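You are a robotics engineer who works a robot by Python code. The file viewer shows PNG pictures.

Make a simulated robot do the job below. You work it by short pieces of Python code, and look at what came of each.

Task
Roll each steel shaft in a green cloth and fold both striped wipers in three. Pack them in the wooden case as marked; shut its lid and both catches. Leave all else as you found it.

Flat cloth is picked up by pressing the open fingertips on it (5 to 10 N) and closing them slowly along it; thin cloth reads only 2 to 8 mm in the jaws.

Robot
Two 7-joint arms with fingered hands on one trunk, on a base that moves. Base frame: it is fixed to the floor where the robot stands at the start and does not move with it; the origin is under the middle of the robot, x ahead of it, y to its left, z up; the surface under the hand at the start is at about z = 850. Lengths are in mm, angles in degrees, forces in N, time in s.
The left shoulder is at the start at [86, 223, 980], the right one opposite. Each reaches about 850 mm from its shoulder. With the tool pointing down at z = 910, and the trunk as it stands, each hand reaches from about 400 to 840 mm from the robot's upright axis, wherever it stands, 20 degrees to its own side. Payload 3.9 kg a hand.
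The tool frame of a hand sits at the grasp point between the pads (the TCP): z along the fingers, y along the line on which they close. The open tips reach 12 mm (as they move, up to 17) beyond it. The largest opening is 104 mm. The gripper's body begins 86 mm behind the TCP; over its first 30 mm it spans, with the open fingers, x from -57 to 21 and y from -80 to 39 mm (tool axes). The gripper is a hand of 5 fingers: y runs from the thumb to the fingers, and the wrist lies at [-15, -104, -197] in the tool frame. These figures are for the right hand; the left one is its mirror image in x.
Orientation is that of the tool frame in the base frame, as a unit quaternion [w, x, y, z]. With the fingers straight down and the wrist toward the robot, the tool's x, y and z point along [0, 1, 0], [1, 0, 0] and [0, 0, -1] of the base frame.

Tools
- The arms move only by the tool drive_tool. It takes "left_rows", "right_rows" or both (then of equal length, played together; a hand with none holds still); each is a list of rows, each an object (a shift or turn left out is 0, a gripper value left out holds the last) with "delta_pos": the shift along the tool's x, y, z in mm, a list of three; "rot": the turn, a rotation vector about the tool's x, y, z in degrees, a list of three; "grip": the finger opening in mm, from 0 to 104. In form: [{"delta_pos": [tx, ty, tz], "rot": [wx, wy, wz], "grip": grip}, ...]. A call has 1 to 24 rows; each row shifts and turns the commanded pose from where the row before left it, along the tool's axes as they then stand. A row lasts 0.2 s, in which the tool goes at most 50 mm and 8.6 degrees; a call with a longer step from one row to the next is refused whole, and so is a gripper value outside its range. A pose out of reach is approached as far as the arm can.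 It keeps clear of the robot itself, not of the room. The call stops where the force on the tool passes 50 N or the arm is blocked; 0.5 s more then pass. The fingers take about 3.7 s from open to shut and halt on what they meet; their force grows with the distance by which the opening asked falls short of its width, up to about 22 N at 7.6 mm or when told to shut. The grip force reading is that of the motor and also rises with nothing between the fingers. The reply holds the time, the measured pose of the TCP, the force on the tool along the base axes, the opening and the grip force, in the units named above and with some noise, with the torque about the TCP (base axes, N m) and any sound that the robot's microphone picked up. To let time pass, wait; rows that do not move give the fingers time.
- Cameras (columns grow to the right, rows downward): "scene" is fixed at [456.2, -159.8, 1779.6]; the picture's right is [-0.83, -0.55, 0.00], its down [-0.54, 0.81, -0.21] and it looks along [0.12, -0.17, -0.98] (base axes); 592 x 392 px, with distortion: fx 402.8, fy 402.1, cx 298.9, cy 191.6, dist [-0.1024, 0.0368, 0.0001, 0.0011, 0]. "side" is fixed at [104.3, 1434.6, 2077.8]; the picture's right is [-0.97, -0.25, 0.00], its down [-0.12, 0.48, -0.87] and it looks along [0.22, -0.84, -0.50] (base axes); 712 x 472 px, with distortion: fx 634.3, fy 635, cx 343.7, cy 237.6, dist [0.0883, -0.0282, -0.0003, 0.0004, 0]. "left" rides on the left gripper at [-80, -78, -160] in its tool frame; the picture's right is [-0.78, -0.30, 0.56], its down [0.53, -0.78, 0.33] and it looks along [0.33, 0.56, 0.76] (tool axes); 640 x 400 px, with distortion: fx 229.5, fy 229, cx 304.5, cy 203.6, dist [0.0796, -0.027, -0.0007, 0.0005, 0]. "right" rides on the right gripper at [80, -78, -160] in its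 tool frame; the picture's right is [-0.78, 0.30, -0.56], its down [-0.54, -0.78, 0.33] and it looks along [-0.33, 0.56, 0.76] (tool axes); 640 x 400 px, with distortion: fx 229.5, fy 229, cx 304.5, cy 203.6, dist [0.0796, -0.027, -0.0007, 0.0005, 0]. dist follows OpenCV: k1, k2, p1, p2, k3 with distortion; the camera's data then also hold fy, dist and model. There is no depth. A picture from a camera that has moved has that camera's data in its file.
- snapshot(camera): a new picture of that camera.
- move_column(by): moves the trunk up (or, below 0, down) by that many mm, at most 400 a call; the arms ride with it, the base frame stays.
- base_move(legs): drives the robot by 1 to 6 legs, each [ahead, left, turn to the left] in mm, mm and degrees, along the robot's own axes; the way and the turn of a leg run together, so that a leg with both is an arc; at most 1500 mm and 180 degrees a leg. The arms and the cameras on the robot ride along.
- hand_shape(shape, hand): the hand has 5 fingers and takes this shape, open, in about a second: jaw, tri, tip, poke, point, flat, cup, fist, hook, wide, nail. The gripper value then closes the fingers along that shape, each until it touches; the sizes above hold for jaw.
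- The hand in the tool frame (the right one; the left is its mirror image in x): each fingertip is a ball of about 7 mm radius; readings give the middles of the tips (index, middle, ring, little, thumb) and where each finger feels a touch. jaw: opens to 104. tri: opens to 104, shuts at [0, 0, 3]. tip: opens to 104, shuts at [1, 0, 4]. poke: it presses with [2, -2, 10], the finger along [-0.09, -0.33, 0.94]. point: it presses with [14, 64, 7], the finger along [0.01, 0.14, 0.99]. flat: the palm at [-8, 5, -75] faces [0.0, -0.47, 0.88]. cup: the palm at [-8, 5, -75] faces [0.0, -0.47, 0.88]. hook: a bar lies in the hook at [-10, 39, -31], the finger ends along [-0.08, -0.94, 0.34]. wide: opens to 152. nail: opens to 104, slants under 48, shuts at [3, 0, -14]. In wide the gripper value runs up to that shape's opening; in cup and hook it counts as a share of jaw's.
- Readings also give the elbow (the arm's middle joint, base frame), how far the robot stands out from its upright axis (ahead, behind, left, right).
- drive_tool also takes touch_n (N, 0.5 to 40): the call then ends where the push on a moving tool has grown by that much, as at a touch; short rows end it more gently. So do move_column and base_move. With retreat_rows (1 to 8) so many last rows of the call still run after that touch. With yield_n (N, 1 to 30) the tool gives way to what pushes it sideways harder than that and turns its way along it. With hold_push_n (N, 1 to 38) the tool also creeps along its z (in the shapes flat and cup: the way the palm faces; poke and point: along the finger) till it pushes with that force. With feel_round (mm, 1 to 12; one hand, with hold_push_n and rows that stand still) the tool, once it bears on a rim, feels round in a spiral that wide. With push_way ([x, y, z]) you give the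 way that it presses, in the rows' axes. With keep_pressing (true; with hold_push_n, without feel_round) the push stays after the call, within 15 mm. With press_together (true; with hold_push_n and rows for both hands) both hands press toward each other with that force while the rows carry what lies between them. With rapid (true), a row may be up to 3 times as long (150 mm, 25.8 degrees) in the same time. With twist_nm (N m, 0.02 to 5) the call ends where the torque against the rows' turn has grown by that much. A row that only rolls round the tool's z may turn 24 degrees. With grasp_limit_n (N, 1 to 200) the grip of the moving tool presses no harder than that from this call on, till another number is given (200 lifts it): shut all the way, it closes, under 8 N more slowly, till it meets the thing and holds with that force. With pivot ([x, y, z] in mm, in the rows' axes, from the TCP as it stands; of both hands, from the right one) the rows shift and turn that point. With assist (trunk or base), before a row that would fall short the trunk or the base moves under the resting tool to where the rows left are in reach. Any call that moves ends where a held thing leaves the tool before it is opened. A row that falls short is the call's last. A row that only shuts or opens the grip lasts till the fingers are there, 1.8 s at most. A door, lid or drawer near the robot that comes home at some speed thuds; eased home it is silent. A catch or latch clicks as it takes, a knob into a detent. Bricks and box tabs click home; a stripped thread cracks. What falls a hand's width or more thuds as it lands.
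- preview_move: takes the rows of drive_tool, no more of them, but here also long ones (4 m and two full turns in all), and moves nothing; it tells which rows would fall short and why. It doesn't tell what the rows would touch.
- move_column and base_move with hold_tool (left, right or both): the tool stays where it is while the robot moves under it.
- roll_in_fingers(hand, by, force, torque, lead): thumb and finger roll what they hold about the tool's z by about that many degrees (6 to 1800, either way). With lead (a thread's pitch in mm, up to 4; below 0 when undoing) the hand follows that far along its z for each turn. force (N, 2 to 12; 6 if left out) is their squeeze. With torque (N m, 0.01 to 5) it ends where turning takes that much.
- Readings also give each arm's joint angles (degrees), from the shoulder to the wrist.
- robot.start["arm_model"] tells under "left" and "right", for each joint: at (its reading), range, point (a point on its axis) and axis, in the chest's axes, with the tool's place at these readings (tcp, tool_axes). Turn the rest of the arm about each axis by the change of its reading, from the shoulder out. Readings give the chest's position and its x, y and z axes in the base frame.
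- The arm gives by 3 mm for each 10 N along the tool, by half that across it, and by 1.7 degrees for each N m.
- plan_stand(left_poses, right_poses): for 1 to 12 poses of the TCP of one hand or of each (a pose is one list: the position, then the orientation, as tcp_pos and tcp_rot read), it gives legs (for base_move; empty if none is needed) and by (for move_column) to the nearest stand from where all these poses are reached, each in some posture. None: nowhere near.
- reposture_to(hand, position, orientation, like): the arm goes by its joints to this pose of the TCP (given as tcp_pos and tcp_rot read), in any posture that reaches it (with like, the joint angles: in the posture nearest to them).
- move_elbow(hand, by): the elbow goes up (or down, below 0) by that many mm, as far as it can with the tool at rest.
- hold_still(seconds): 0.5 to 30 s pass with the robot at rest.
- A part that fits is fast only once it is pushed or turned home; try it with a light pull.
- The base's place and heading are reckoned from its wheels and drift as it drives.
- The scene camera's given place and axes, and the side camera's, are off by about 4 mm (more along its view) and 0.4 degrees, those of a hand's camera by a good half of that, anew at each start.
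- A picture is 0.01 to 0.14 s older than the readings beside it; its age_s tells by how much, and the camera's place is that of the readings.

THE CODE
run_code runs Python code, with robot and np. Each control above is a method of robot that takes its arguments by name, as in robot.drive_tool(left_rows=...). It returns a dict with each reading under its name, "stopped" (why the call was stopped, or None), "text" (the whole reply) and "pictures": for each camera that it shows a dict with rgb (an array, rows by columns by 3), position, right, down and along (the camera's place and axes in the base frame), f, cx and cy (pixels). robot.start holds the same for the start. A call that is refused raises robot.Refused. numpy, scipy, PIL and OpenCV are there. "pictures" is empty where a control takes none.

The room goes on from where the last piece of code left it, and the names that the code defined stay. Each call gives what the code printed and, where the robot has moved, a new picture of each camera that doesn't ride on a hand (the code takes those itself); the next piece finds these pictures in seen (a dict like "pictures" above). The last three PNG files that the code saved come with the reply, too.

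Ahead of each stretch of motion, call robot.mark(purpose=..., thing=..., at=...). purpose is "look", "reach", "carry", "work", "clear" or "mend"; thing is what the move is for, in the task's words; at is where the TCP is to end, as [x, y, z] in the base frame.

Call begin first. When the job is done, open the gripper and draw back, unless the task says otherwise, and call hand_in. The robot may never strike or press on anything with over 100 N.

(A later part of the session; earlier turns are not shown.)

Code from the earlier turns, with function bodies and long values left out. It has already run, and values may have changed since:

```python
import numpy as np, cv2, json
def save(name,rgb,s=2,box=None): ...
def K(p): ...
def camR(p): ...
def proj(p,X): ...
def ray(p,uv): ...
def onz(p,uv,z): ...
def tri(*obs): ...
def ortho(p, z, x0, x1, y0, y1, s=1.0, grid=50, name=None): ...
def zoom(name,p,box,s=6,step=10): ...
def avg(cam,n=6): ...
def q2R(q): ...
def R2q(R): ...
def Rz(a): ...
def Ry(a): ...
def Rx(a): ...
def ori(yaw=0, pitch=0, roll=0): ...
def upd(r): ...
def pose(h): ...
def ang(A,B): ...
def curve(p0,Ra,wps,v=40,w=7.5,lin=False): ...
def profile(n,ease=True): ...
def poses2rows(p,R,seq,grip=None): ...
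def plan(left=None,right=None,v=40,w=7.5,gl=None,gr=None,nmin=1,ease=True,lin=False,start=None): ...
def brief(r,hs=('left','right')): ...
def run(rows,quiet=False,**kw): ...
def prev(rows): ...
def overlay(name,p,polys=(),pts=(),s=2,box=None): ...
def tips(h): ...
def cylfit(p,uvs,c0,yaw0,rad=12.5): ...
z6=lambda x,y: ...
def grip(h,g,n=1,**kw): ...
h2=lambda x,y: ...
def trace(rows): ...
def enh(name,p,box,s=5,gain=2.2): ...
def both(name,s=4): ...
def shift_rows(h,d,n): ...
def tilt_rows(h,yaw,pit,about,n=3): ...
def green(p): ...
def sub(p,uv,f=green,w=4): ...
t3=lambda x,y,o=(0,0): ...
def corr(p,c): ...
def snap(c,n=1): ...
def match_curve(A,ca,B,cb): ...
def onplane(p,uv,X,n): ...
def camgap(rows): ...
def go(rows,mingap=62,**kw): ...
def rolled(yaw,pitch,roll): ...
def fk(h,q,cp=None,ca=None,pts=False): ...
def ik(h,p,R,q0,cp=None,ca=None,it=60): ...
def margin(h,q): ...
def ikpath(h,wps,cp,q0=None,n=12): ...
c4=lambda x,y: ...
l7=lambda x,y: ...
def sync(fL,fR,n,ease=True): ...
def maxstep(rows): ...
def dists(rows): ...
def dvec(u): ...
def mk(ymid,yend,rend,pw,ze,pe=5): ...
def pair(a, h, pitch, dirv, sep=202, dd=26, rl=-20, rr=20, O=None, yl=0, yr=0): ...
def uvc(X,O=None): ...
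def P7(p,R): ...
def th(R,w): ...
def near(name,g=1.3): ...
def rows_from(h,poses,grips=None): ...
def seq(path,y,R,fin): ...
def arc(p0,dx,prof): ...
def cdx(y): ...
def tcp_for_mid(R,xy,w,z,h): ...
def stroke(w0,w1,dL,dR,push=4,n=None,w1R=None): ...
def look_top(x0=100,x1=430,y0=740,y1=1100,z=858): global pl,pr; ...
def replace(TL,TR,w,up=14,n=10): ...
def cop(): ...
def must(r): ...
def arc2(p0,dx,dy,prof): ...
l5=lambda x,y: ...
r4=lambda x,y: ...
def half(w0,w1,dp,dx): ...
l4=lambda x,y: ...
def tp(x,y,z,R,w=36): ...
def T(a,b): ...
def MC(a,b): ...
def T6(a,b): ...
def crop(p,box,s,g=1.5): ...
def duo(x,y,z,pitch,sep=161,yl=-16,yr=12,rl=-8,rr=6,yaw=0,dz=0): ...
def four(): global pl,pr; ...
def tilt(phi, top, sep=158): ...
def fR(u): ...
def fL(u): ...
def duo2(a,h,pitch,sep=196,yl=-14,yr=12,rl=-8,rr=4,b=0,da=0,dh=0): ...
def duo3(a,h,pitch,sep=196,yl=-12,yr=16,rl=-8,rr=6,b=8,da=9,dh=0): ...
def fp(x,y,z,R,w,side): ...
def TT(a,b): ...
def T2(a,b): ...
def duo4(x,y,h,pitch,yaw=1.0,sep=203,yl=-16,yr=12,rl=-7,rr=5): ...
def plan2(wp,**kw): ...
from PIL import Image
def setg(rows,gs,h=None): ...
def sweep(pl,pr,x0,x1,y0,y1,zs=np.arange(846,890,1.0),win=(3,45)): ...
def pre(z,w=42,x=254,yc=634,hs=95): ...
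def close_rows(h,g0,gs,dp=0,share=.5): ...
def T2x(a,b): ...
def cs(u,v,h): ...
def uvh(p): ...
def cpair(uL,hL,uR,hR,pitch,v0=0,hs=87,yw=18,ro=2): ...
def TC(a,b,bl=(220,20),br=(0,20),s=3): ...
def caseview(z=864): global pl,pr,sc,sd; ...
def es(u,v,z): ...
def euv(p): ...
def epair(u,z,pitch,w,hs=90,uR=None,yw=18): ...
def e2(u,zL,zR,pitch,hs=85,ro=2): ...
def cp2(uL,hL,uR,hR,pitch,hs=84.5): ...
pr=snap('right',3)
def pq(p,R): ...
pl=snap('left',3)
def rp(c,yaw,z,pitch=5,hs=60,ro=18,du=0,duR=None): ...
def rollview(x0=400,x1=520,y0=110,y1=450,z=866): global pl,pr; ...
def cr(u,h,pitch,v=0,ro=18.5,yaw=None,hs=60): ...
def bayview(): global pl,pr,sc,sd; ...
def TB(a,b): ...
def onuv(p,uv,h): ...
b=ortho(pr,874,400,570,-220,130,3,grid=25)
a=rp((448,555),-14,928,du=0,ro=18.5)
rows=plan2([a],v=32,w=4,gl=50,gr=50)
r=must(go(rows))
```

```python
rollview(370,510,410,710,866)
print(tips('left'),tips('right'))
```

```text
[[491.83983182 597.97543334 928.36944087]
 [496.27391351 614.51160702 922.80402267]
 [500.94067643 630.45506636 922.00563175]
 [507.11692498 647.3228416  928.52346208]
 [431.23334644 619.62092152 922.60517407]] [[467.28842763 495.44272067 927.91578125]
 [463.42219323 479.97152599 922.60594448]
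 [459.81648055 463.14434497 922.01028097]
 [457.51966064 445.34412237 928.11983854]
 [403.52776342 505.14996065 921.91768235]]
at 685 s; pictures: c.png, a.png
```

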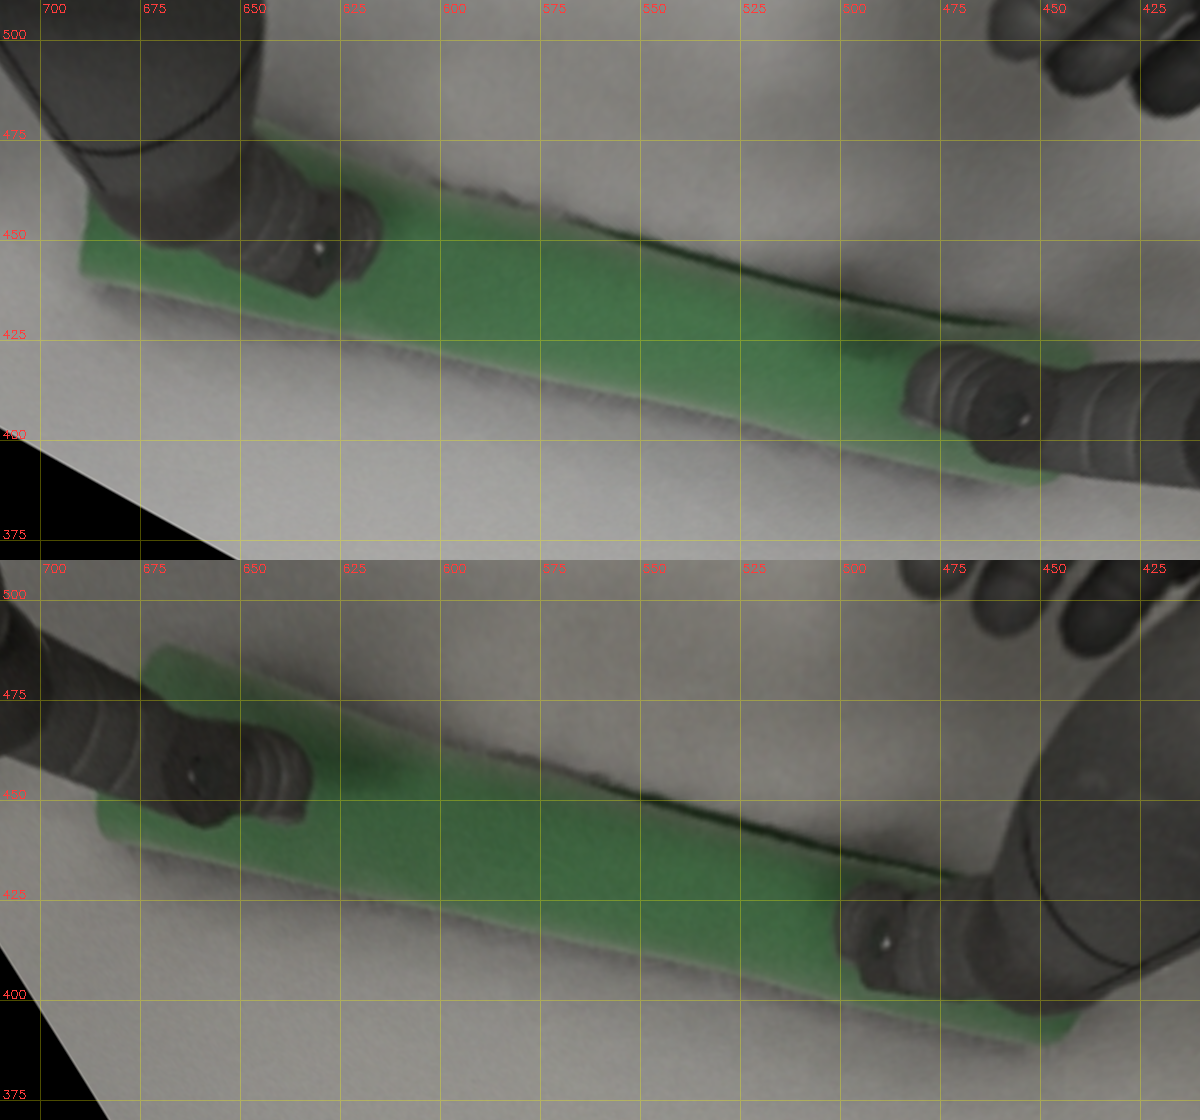

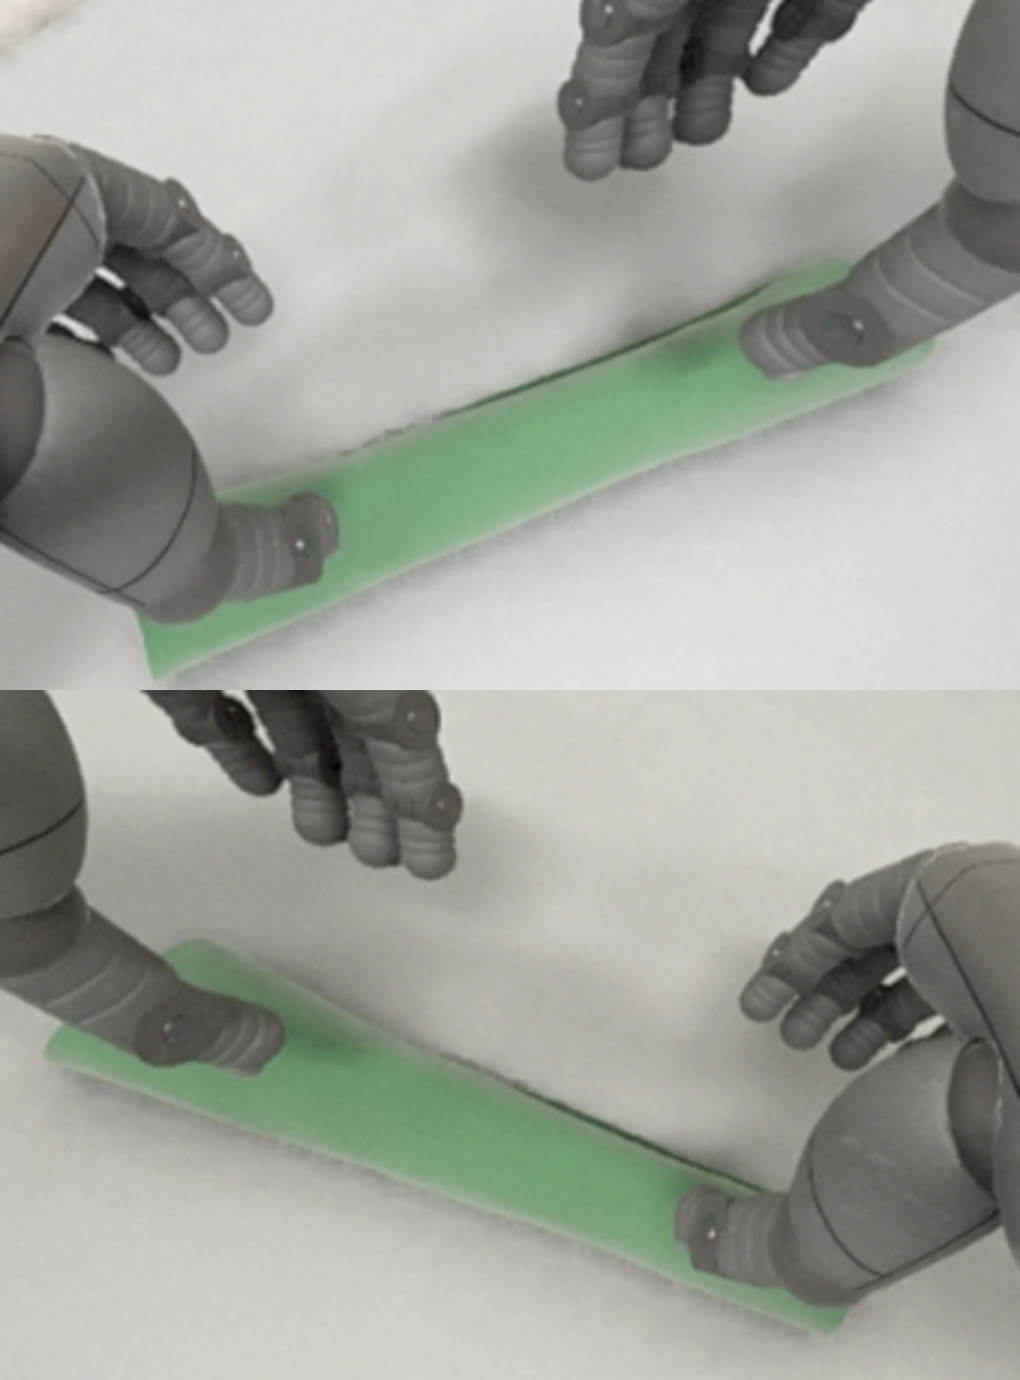

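```python
cB=(434,561); yB=-14
robot.mark(purpose='reach',thing='steel shaft rolled in green cloth',at=[437,560,867])
rows=plan2([rp(cB,yB,892,pitch=5.5,du=3,ro=18.5),rp(cB,yB,868,pitch=5.5,du=3,ro=18.5)],v=18,gl=45,gr=45)
print(len(rows['left_rows']))
r=go(rows,touch_n=4)
print(tips('left'),tips('right'))
rollview(370,510,410,710,866)
```

```text
5
t 688.0 stopped: None base [-110.2, 594.6, -11.1] trunk [-149.0, 242.0]
  left [451.0, 618.3, 868.0] ypr [-14.    5.3 -18.7] F [-0.2, -0.1, 0.0] T [0.02, -0.02, 0.05] w 45.1 gf 0.0 j [ 105.   54.  -90.  118. -120.   58. -104.] el [253.0, 1009.0, 1033.0]
  right [422.3, 502.1, 867.5] ypr [-14.1   5.4  18.3] F [0.4, -0.2, 0.0] T [0.01, 0.03, 0.01] w 45.3 gf 0.0 j [ 93.  27. -76. 113.  44. -83.  92.] el [185.0, 178.0, 979.0]
   | left joints allow a turn about the tool's z of: [40.0, -310.0]
   | right joints allow a turn about the tool's z of: [100.0, -230.0]
[[477.46502624 605.28930034 869.08354997]
 [483.14339744 620.17247279 863.55749546]
 [488.00966751 636.44393262 860.3985383 ]
 [492.75542055 653.4002957  870.04061169]
 [422.16780319 623.92619496 862.71697461]] [[452.03288711 502.24093466 868.87679383]
 [449.73437184 485.45842263 862.92581765]
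 [446.06858261 468.79994797 860.69037328]
 [443.06522396 450.91967364 868.67884163]
 [392.71127553 511.14280958 861.80834129]]
at 688 s; pictures: scene, side, c.png, a.png
```

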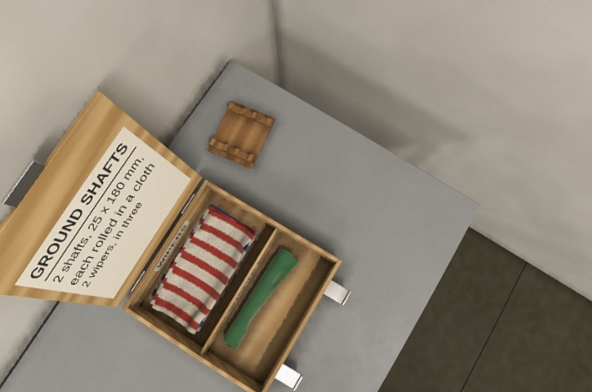

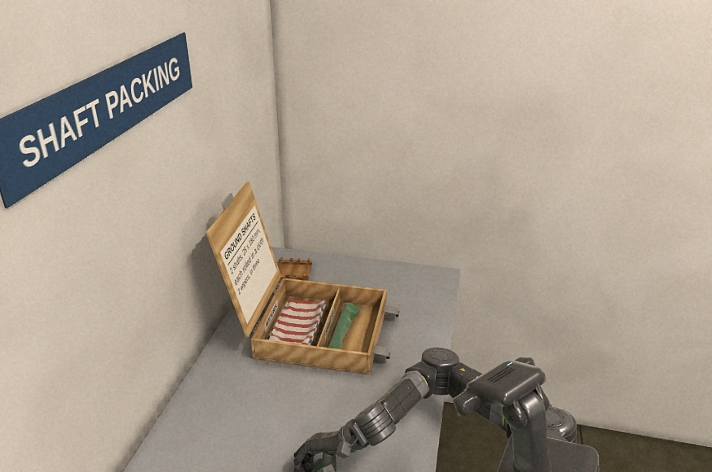

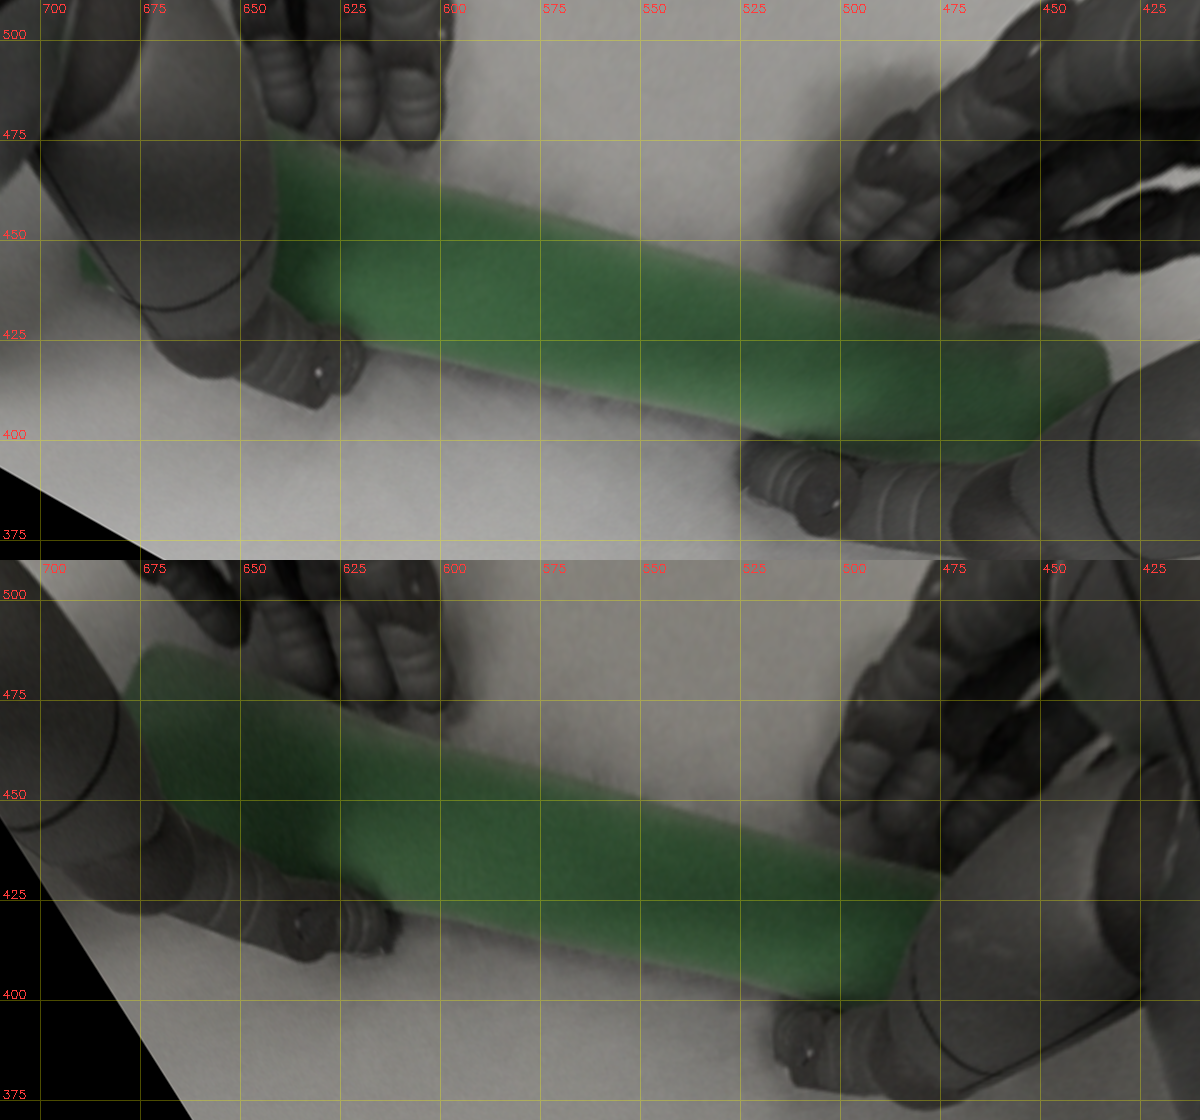

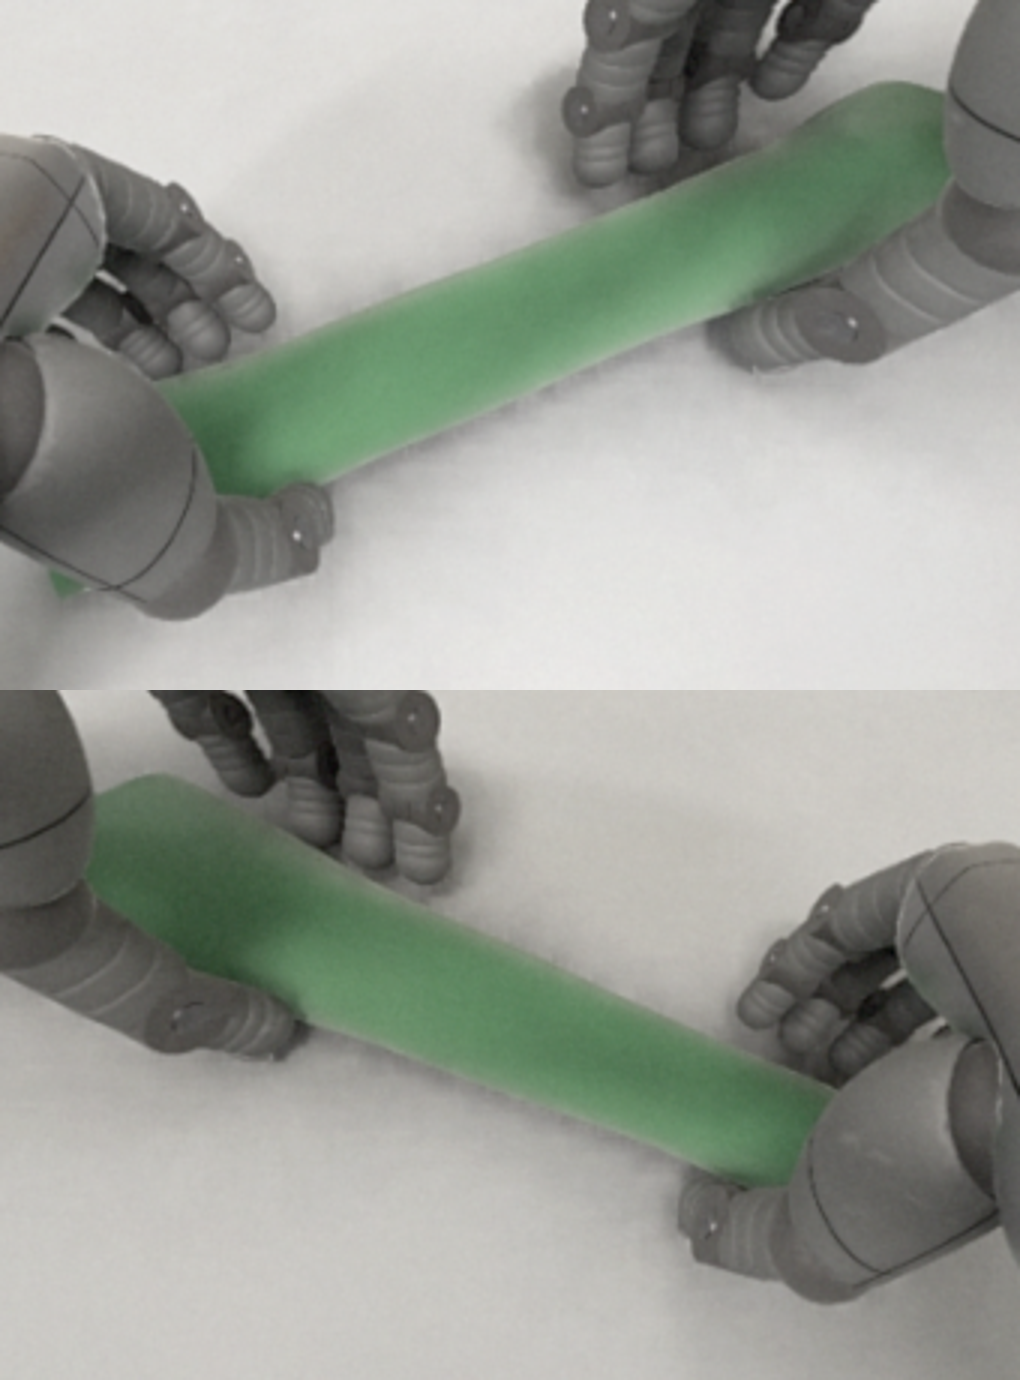

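```python
robot.mark(purpose='reach',thing='steel shaft rolled in green cloth',at=[437,560,866])
rows=plan2([rp(cB,yB,866.3,pitch=5.5,du=3.5,ro=18.5)],nmin=6,ease=False)
setg(rows,[40,35,30,24,12,0])
r=go(rows,grasp_limit_n=200)
r=upd(robot.hold_still(seconds=0.6)); brief(r)
rollview(370,510,410,710,866)
```

```text
t 690.8 stopped: None base [-110.2, 594.6, -11.1] trunk [-149.0, 242.0]
  left [452.1, 618.6, 867.2] ypr [-14.1   5.5 -18.5] F [1.3, 0.4, 2.1] T [0.0, 0.03, -0.06] w 22.5 gf 21.9 j [ 105.   54.  -90.  118. -121.   58. -104.] el [253.0, 1009.0, 1033.0]
  right [422.4, 501.7, 867.7] ypr [-13.7   5.5  18.4] F [-0.5, 0.5, 1.6] T [-0.03, 0.03, 0.16] w 23.7 gf 22.1 j [ 94.  27. -77. 113.  45. -82.  92.] el [184.0, 176.0, 983.0]
   | left_touch: [[-7.5, 14.4, 4.1], -, -, -, [-1.0, -10.8, 2.8]]
   | left joints allow a turn about the tool's z of: [40.0, -310.0]
   | right joints allow a turn about the tool's z of: [100.0, -230.0]
t 691.5 stopped: None base [-110.2, 594.6, -11.1] trunk [-149.0, 242.0]
  left [452.1, 618.7, 867.0] ypr [-14.1   5.5 -18.5] F [1.2, 1.1, 2.9] T [0.01, 0.04, -0.04] w 22.1 gf 21.8 j [ 105.   54.  -90.  118. -121.   58. -104.] el [254.0, 1009.0, 1033.0]
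  right [422.4, 501.3, 867.7] ypr [-13.9   5.5  18.4] F [-0.5, -0.5, 2.6] T [-0.02, 0.06, 0.12] w 23.2 gf 21.9 j [ 94.  27. -77. 113.  45. -82.  92.] el [184.0, 175.0, 983.0]
   | left_mean force: [1.18, 1.05, 2.71]
   | left_touch: [[-7.4, 13.2, 3.8], -, -, -, [-1.0, -10.8, 3.4]]
   | right_mean force: [-0.55, -0.73, 2.74]
at 692 s; pictures: scene, side, c.png, a.png
```

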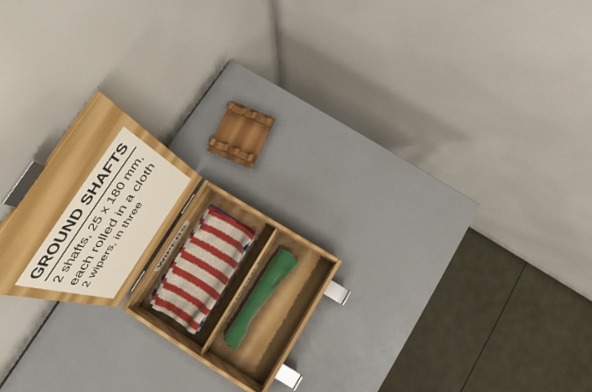

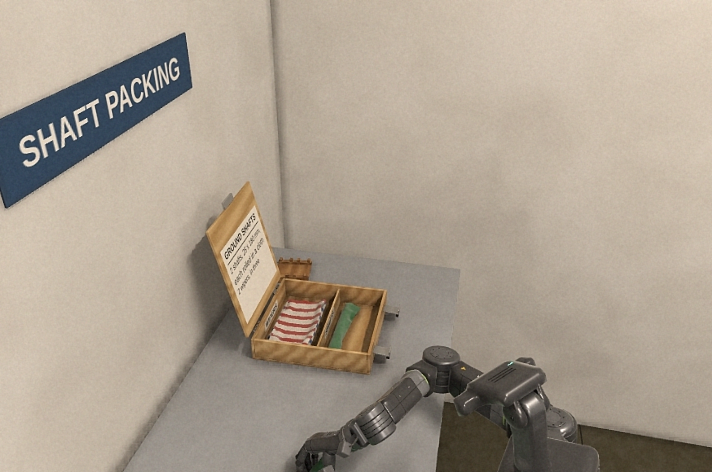

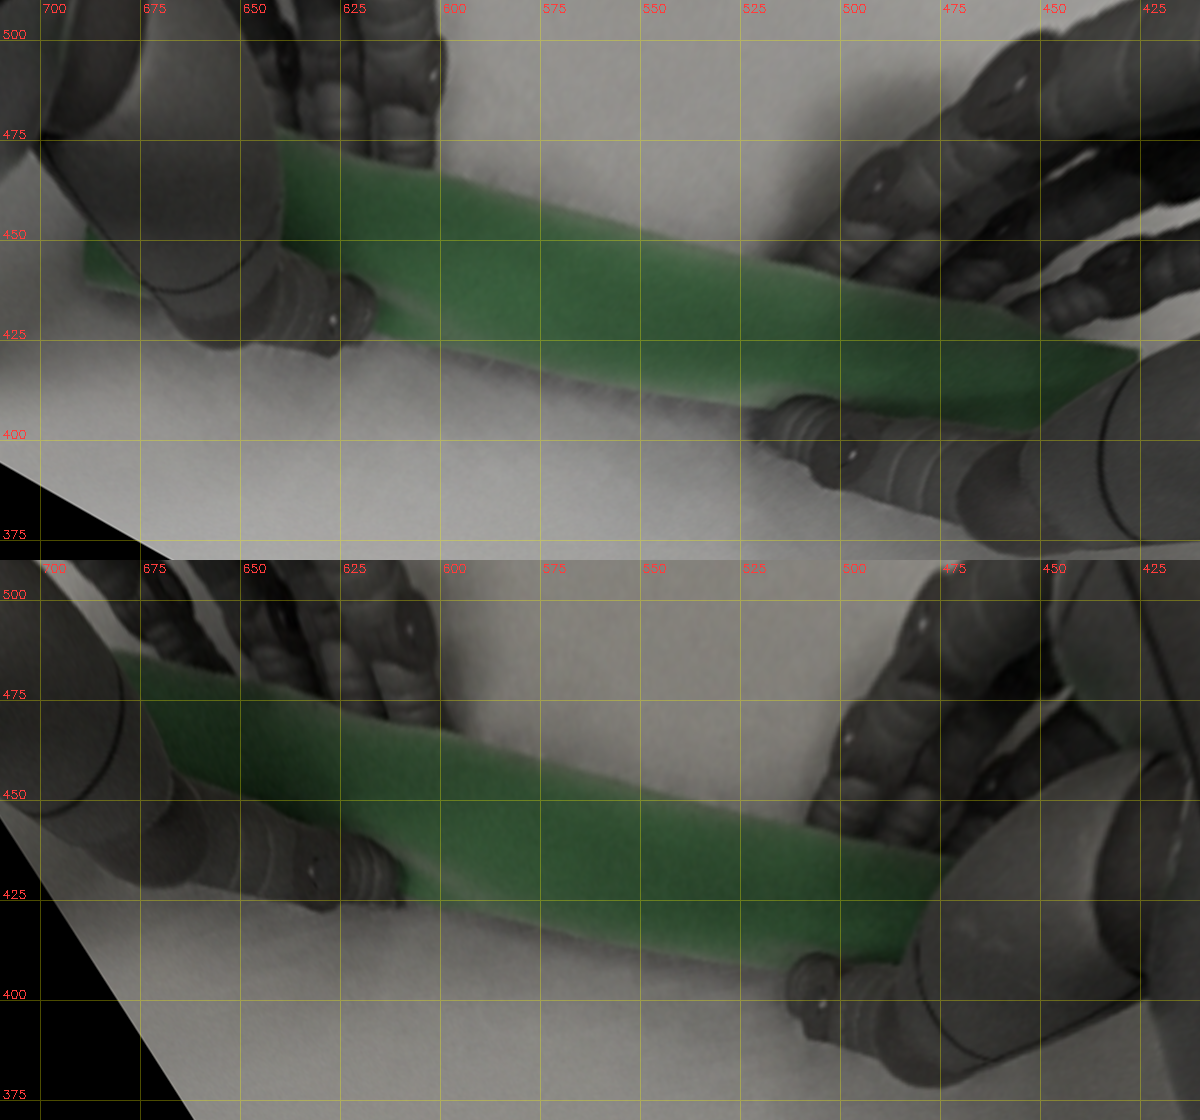

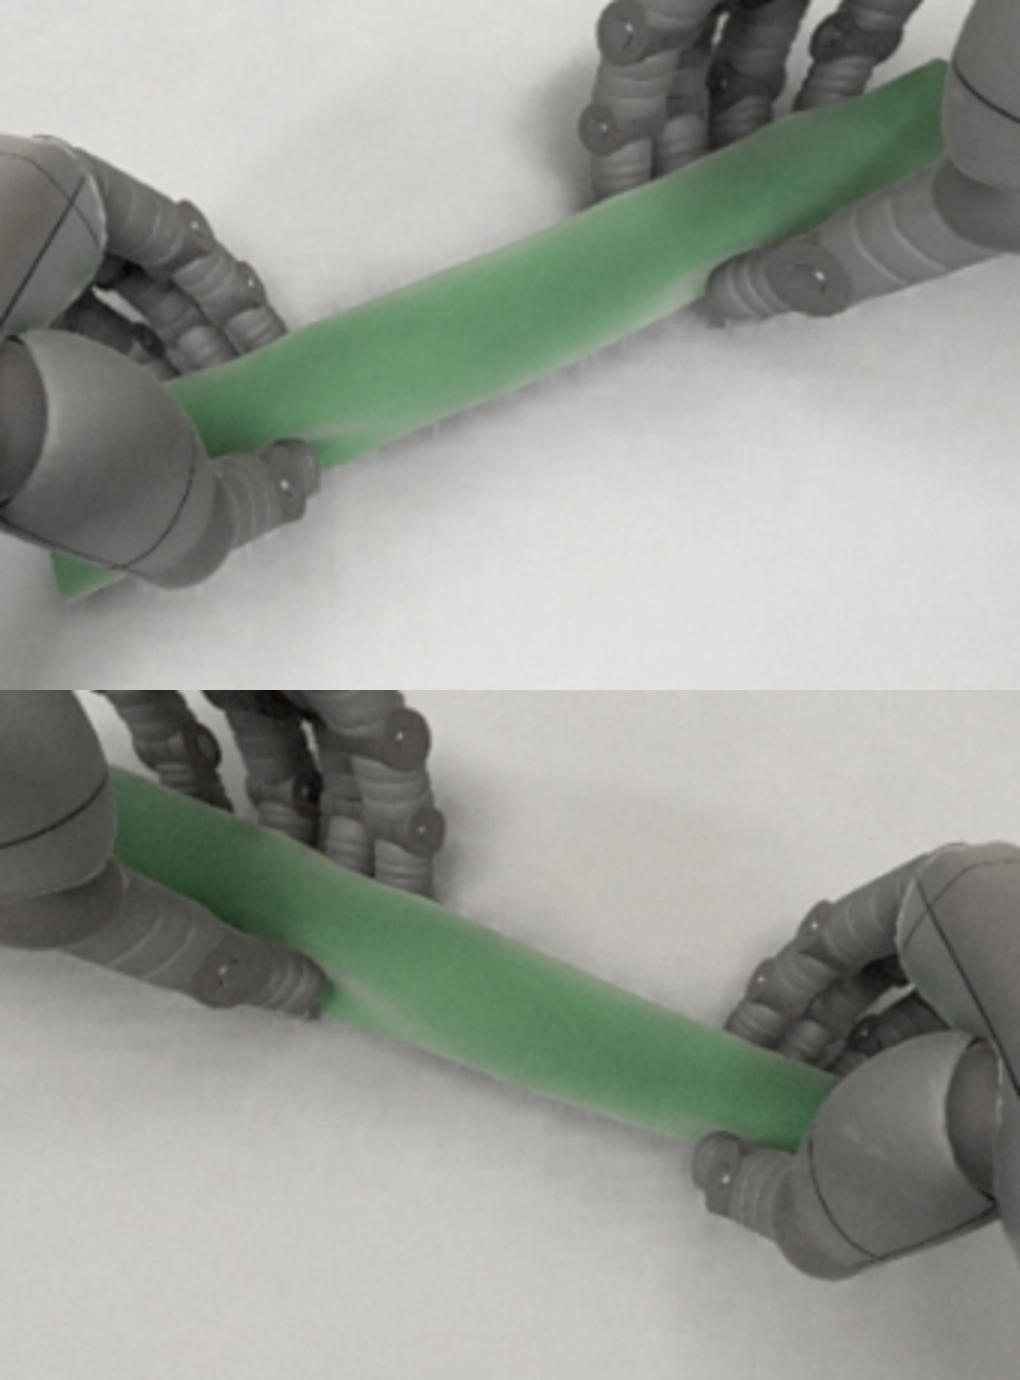

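```python
robot.mark(purpose='carry',thing='steel shaft rolled in green cloth',at=[437,560,988])
rows=plan2([rp(cB,yB,892,pitch=5.5,du=3.5,ro=18.5)],v=8)
r=must(go(rows))
rollview(370,510,410,710,890)
```

```text
t 693.3 stopped: stopped in row 5 (left hand): the held thing left the tool; the commanded pose is now the measured one base [-110.2, 594.6, -11.1] trunk [-149.0, 242.0]
  left [452.1, 617.4, 891.5] ypr [-14.    5.5 -18.3] F [0.2, -0.3, -0.1] T [0.05, 0.03, 0.03] w 9.9 gf 0.0 j [ 108.   54.  -88.  118. -117.   60. -106.] el [254.0, 1007.0, 1043.0]
  right [423.6, 502.1, 890.8] ypr [-14.    5.4  18.3] F [0.3, -0.1, -0.5] T [-0.02, 0.05, 0.0] w 12.0 gf 19.3 j [ 96.  26. -75. 113.  48. -84.  91.] el [188.0, 179.0, 995.0]
   | left joints allow a turn about the tool's z of: [40.0, -320.0]
   | right joints allow a turn about the tool's z of: [100.0, -230.0]
Traceback (most recent call last):
  File "code288", line 3, in <module>
    r=must(go(rows))
  File "code122", line 2, in must
    if r.get('stopped'): raise RuntimeError('stopped: '+r['stopped'])
                         ^^^^^^^^^^^^^^^^^^^^^^^^^^^^^^^^^^^^^^^^^^^^
RuntimeError: stopped: stopped in row 5 (left hand): the held thing left the tool; the commanded pose is now the measured one
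at 693 s; pictures: scene, side
```

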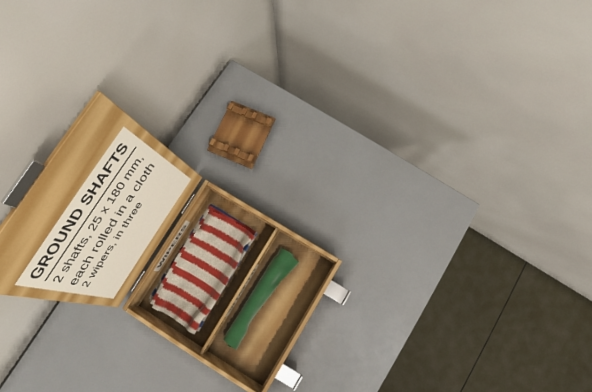

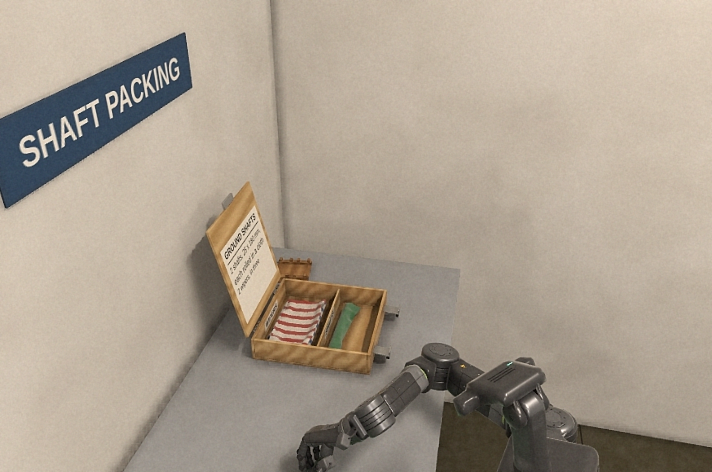

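```python
rollview(370,510,410,710,866); print(tips('left'),tips('right'))
```

```text
[[460.30851859 608.40895671 891.53692207]
 [464.62638902 624.58300682 887.69815951]
 [470.25376368 639.02824011 884.05016147]
 [474.57799445 657.64808802 891.53429751]
 [448.89432614 618.49449911 891.08080219]] [[435.27457888 506.25171299 891.0957822 ]
 [432.36858839 489.91905999 886.44608703]
 [432.72905135 473.95048639 885.32594253]
 [424.16098518 456.48500602 891.20941408]
 [422.94607763 502.88613969 892.08622313]]
at 695 s; pictures: c.png, a.png
```

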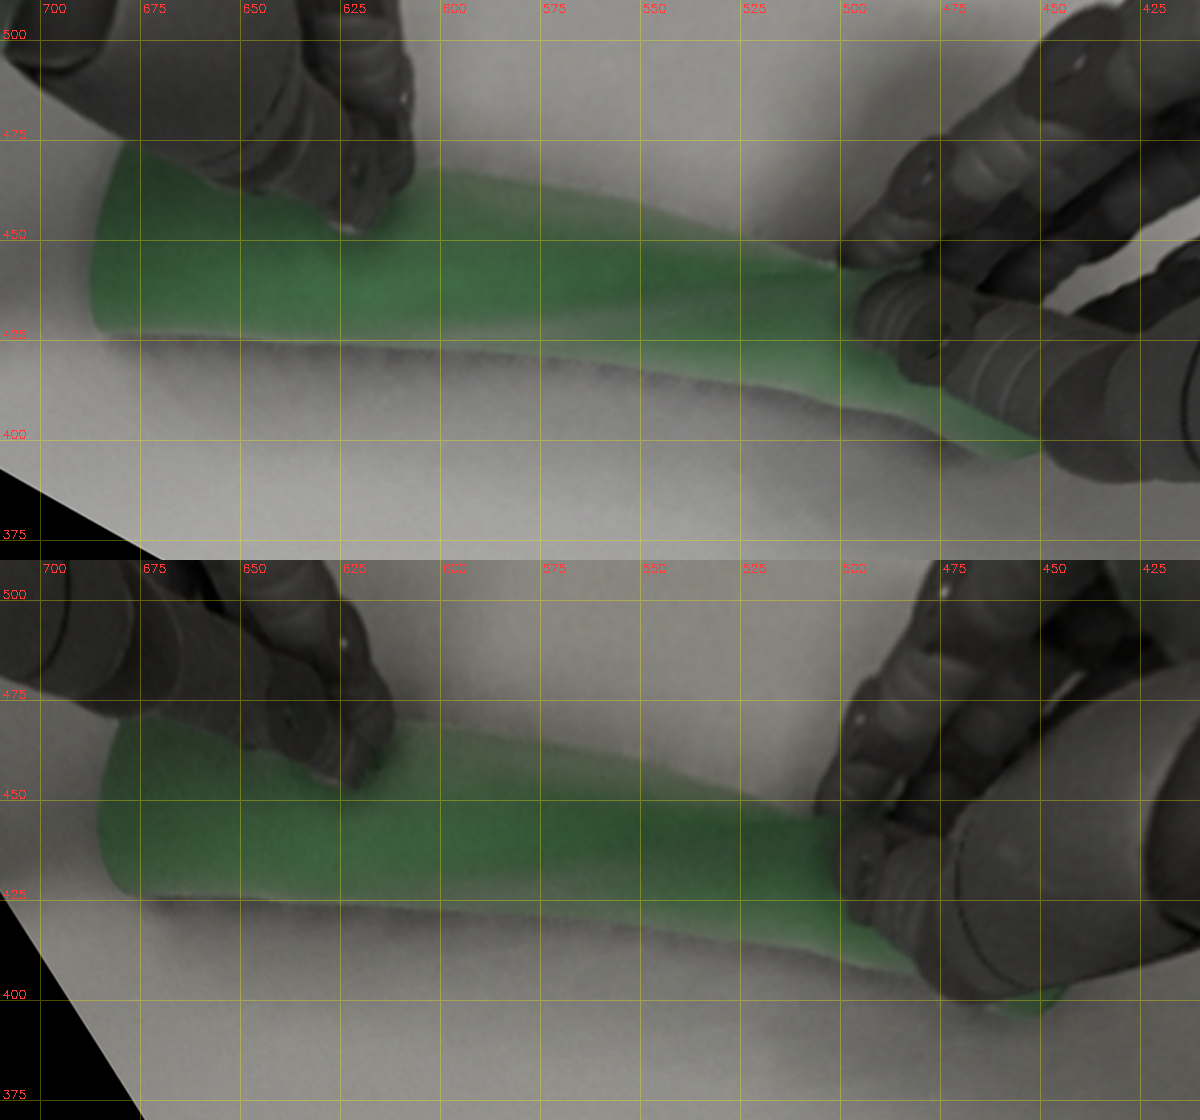

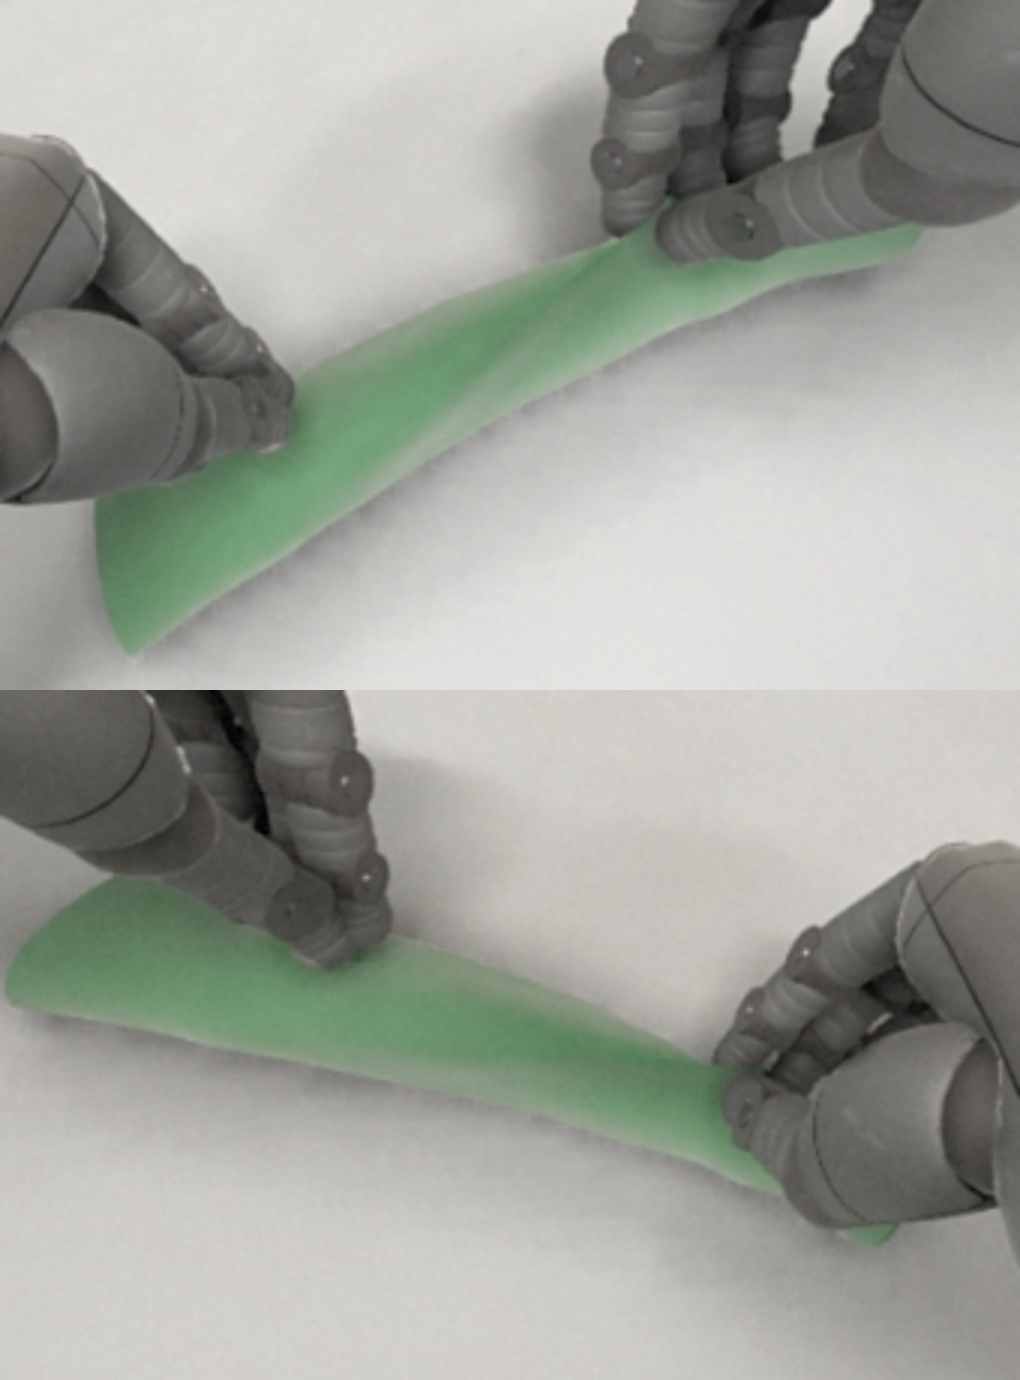

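```python
robot.mark(purpose='mend',thing='steel shaft rolled in green cloth',at=[437,560,886])
rows=plan2([rp(cB,yB,886,pitch=5.5,du=3.5,ro=18.5)],nmin=8,ease=False)
setg(rows,[8,16,24,32,40,48,56,56])
r=go(rows)
rollview(370,510,410,710,866); print(tips('left'),tips('right'))
```

```text
t 699.1 stopped: None base [-110.2, 594.6, -11.1] trunk [-149.0, 242.0]
  left [452.3, 618.4, 886.5] ypr [-14.    5.5 -18.3] F [0.0, 0.1, 0.0] T [0.0, 0.01, 0.03] w 54.1 gf 0.0 j [ 107.   54.  -89.  118. -118.   60. -105.] el [254.0, 1008.0, 1040.0]
  right [423.2, 501.8, 886.4] ypr [-14.    5.4  18.3] F [0.3, 0.1, 0.3] T [-0.02, 0.06, -0.02] w 54.5 gf 0.0 j [ 95.  26. -75. 113.  47. -84.  91.] el [187.0, 178.0, 992.0]
   | left joints allow a turn about the tool's z of: [40.0, -320.0]
   | right joints allow a turn about the tool's z of: [100.0, -230.0]
[[485.2981825  602.62919935 888.87945341]
 [488.77114959 618.3674404  883.06427773]
 [493.07312766 635.55148265 880.8867386 ]
 [498.88607131 652.56196291 888.09945289]
 [417.80852878 626.79834068 879.55908599]] [[458.89588492 499.90844579 888.18768625]
 [455.27964316 483.58784294 882.36096179]
 [452.31747306 468.44888607 880.28068939]
 [448.1340068  449.46431473 887.20706371]
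 [388.74569751 511.19225969 879.45403009]]
at 699 s; pictures: scene, side, c.png, a.png
```

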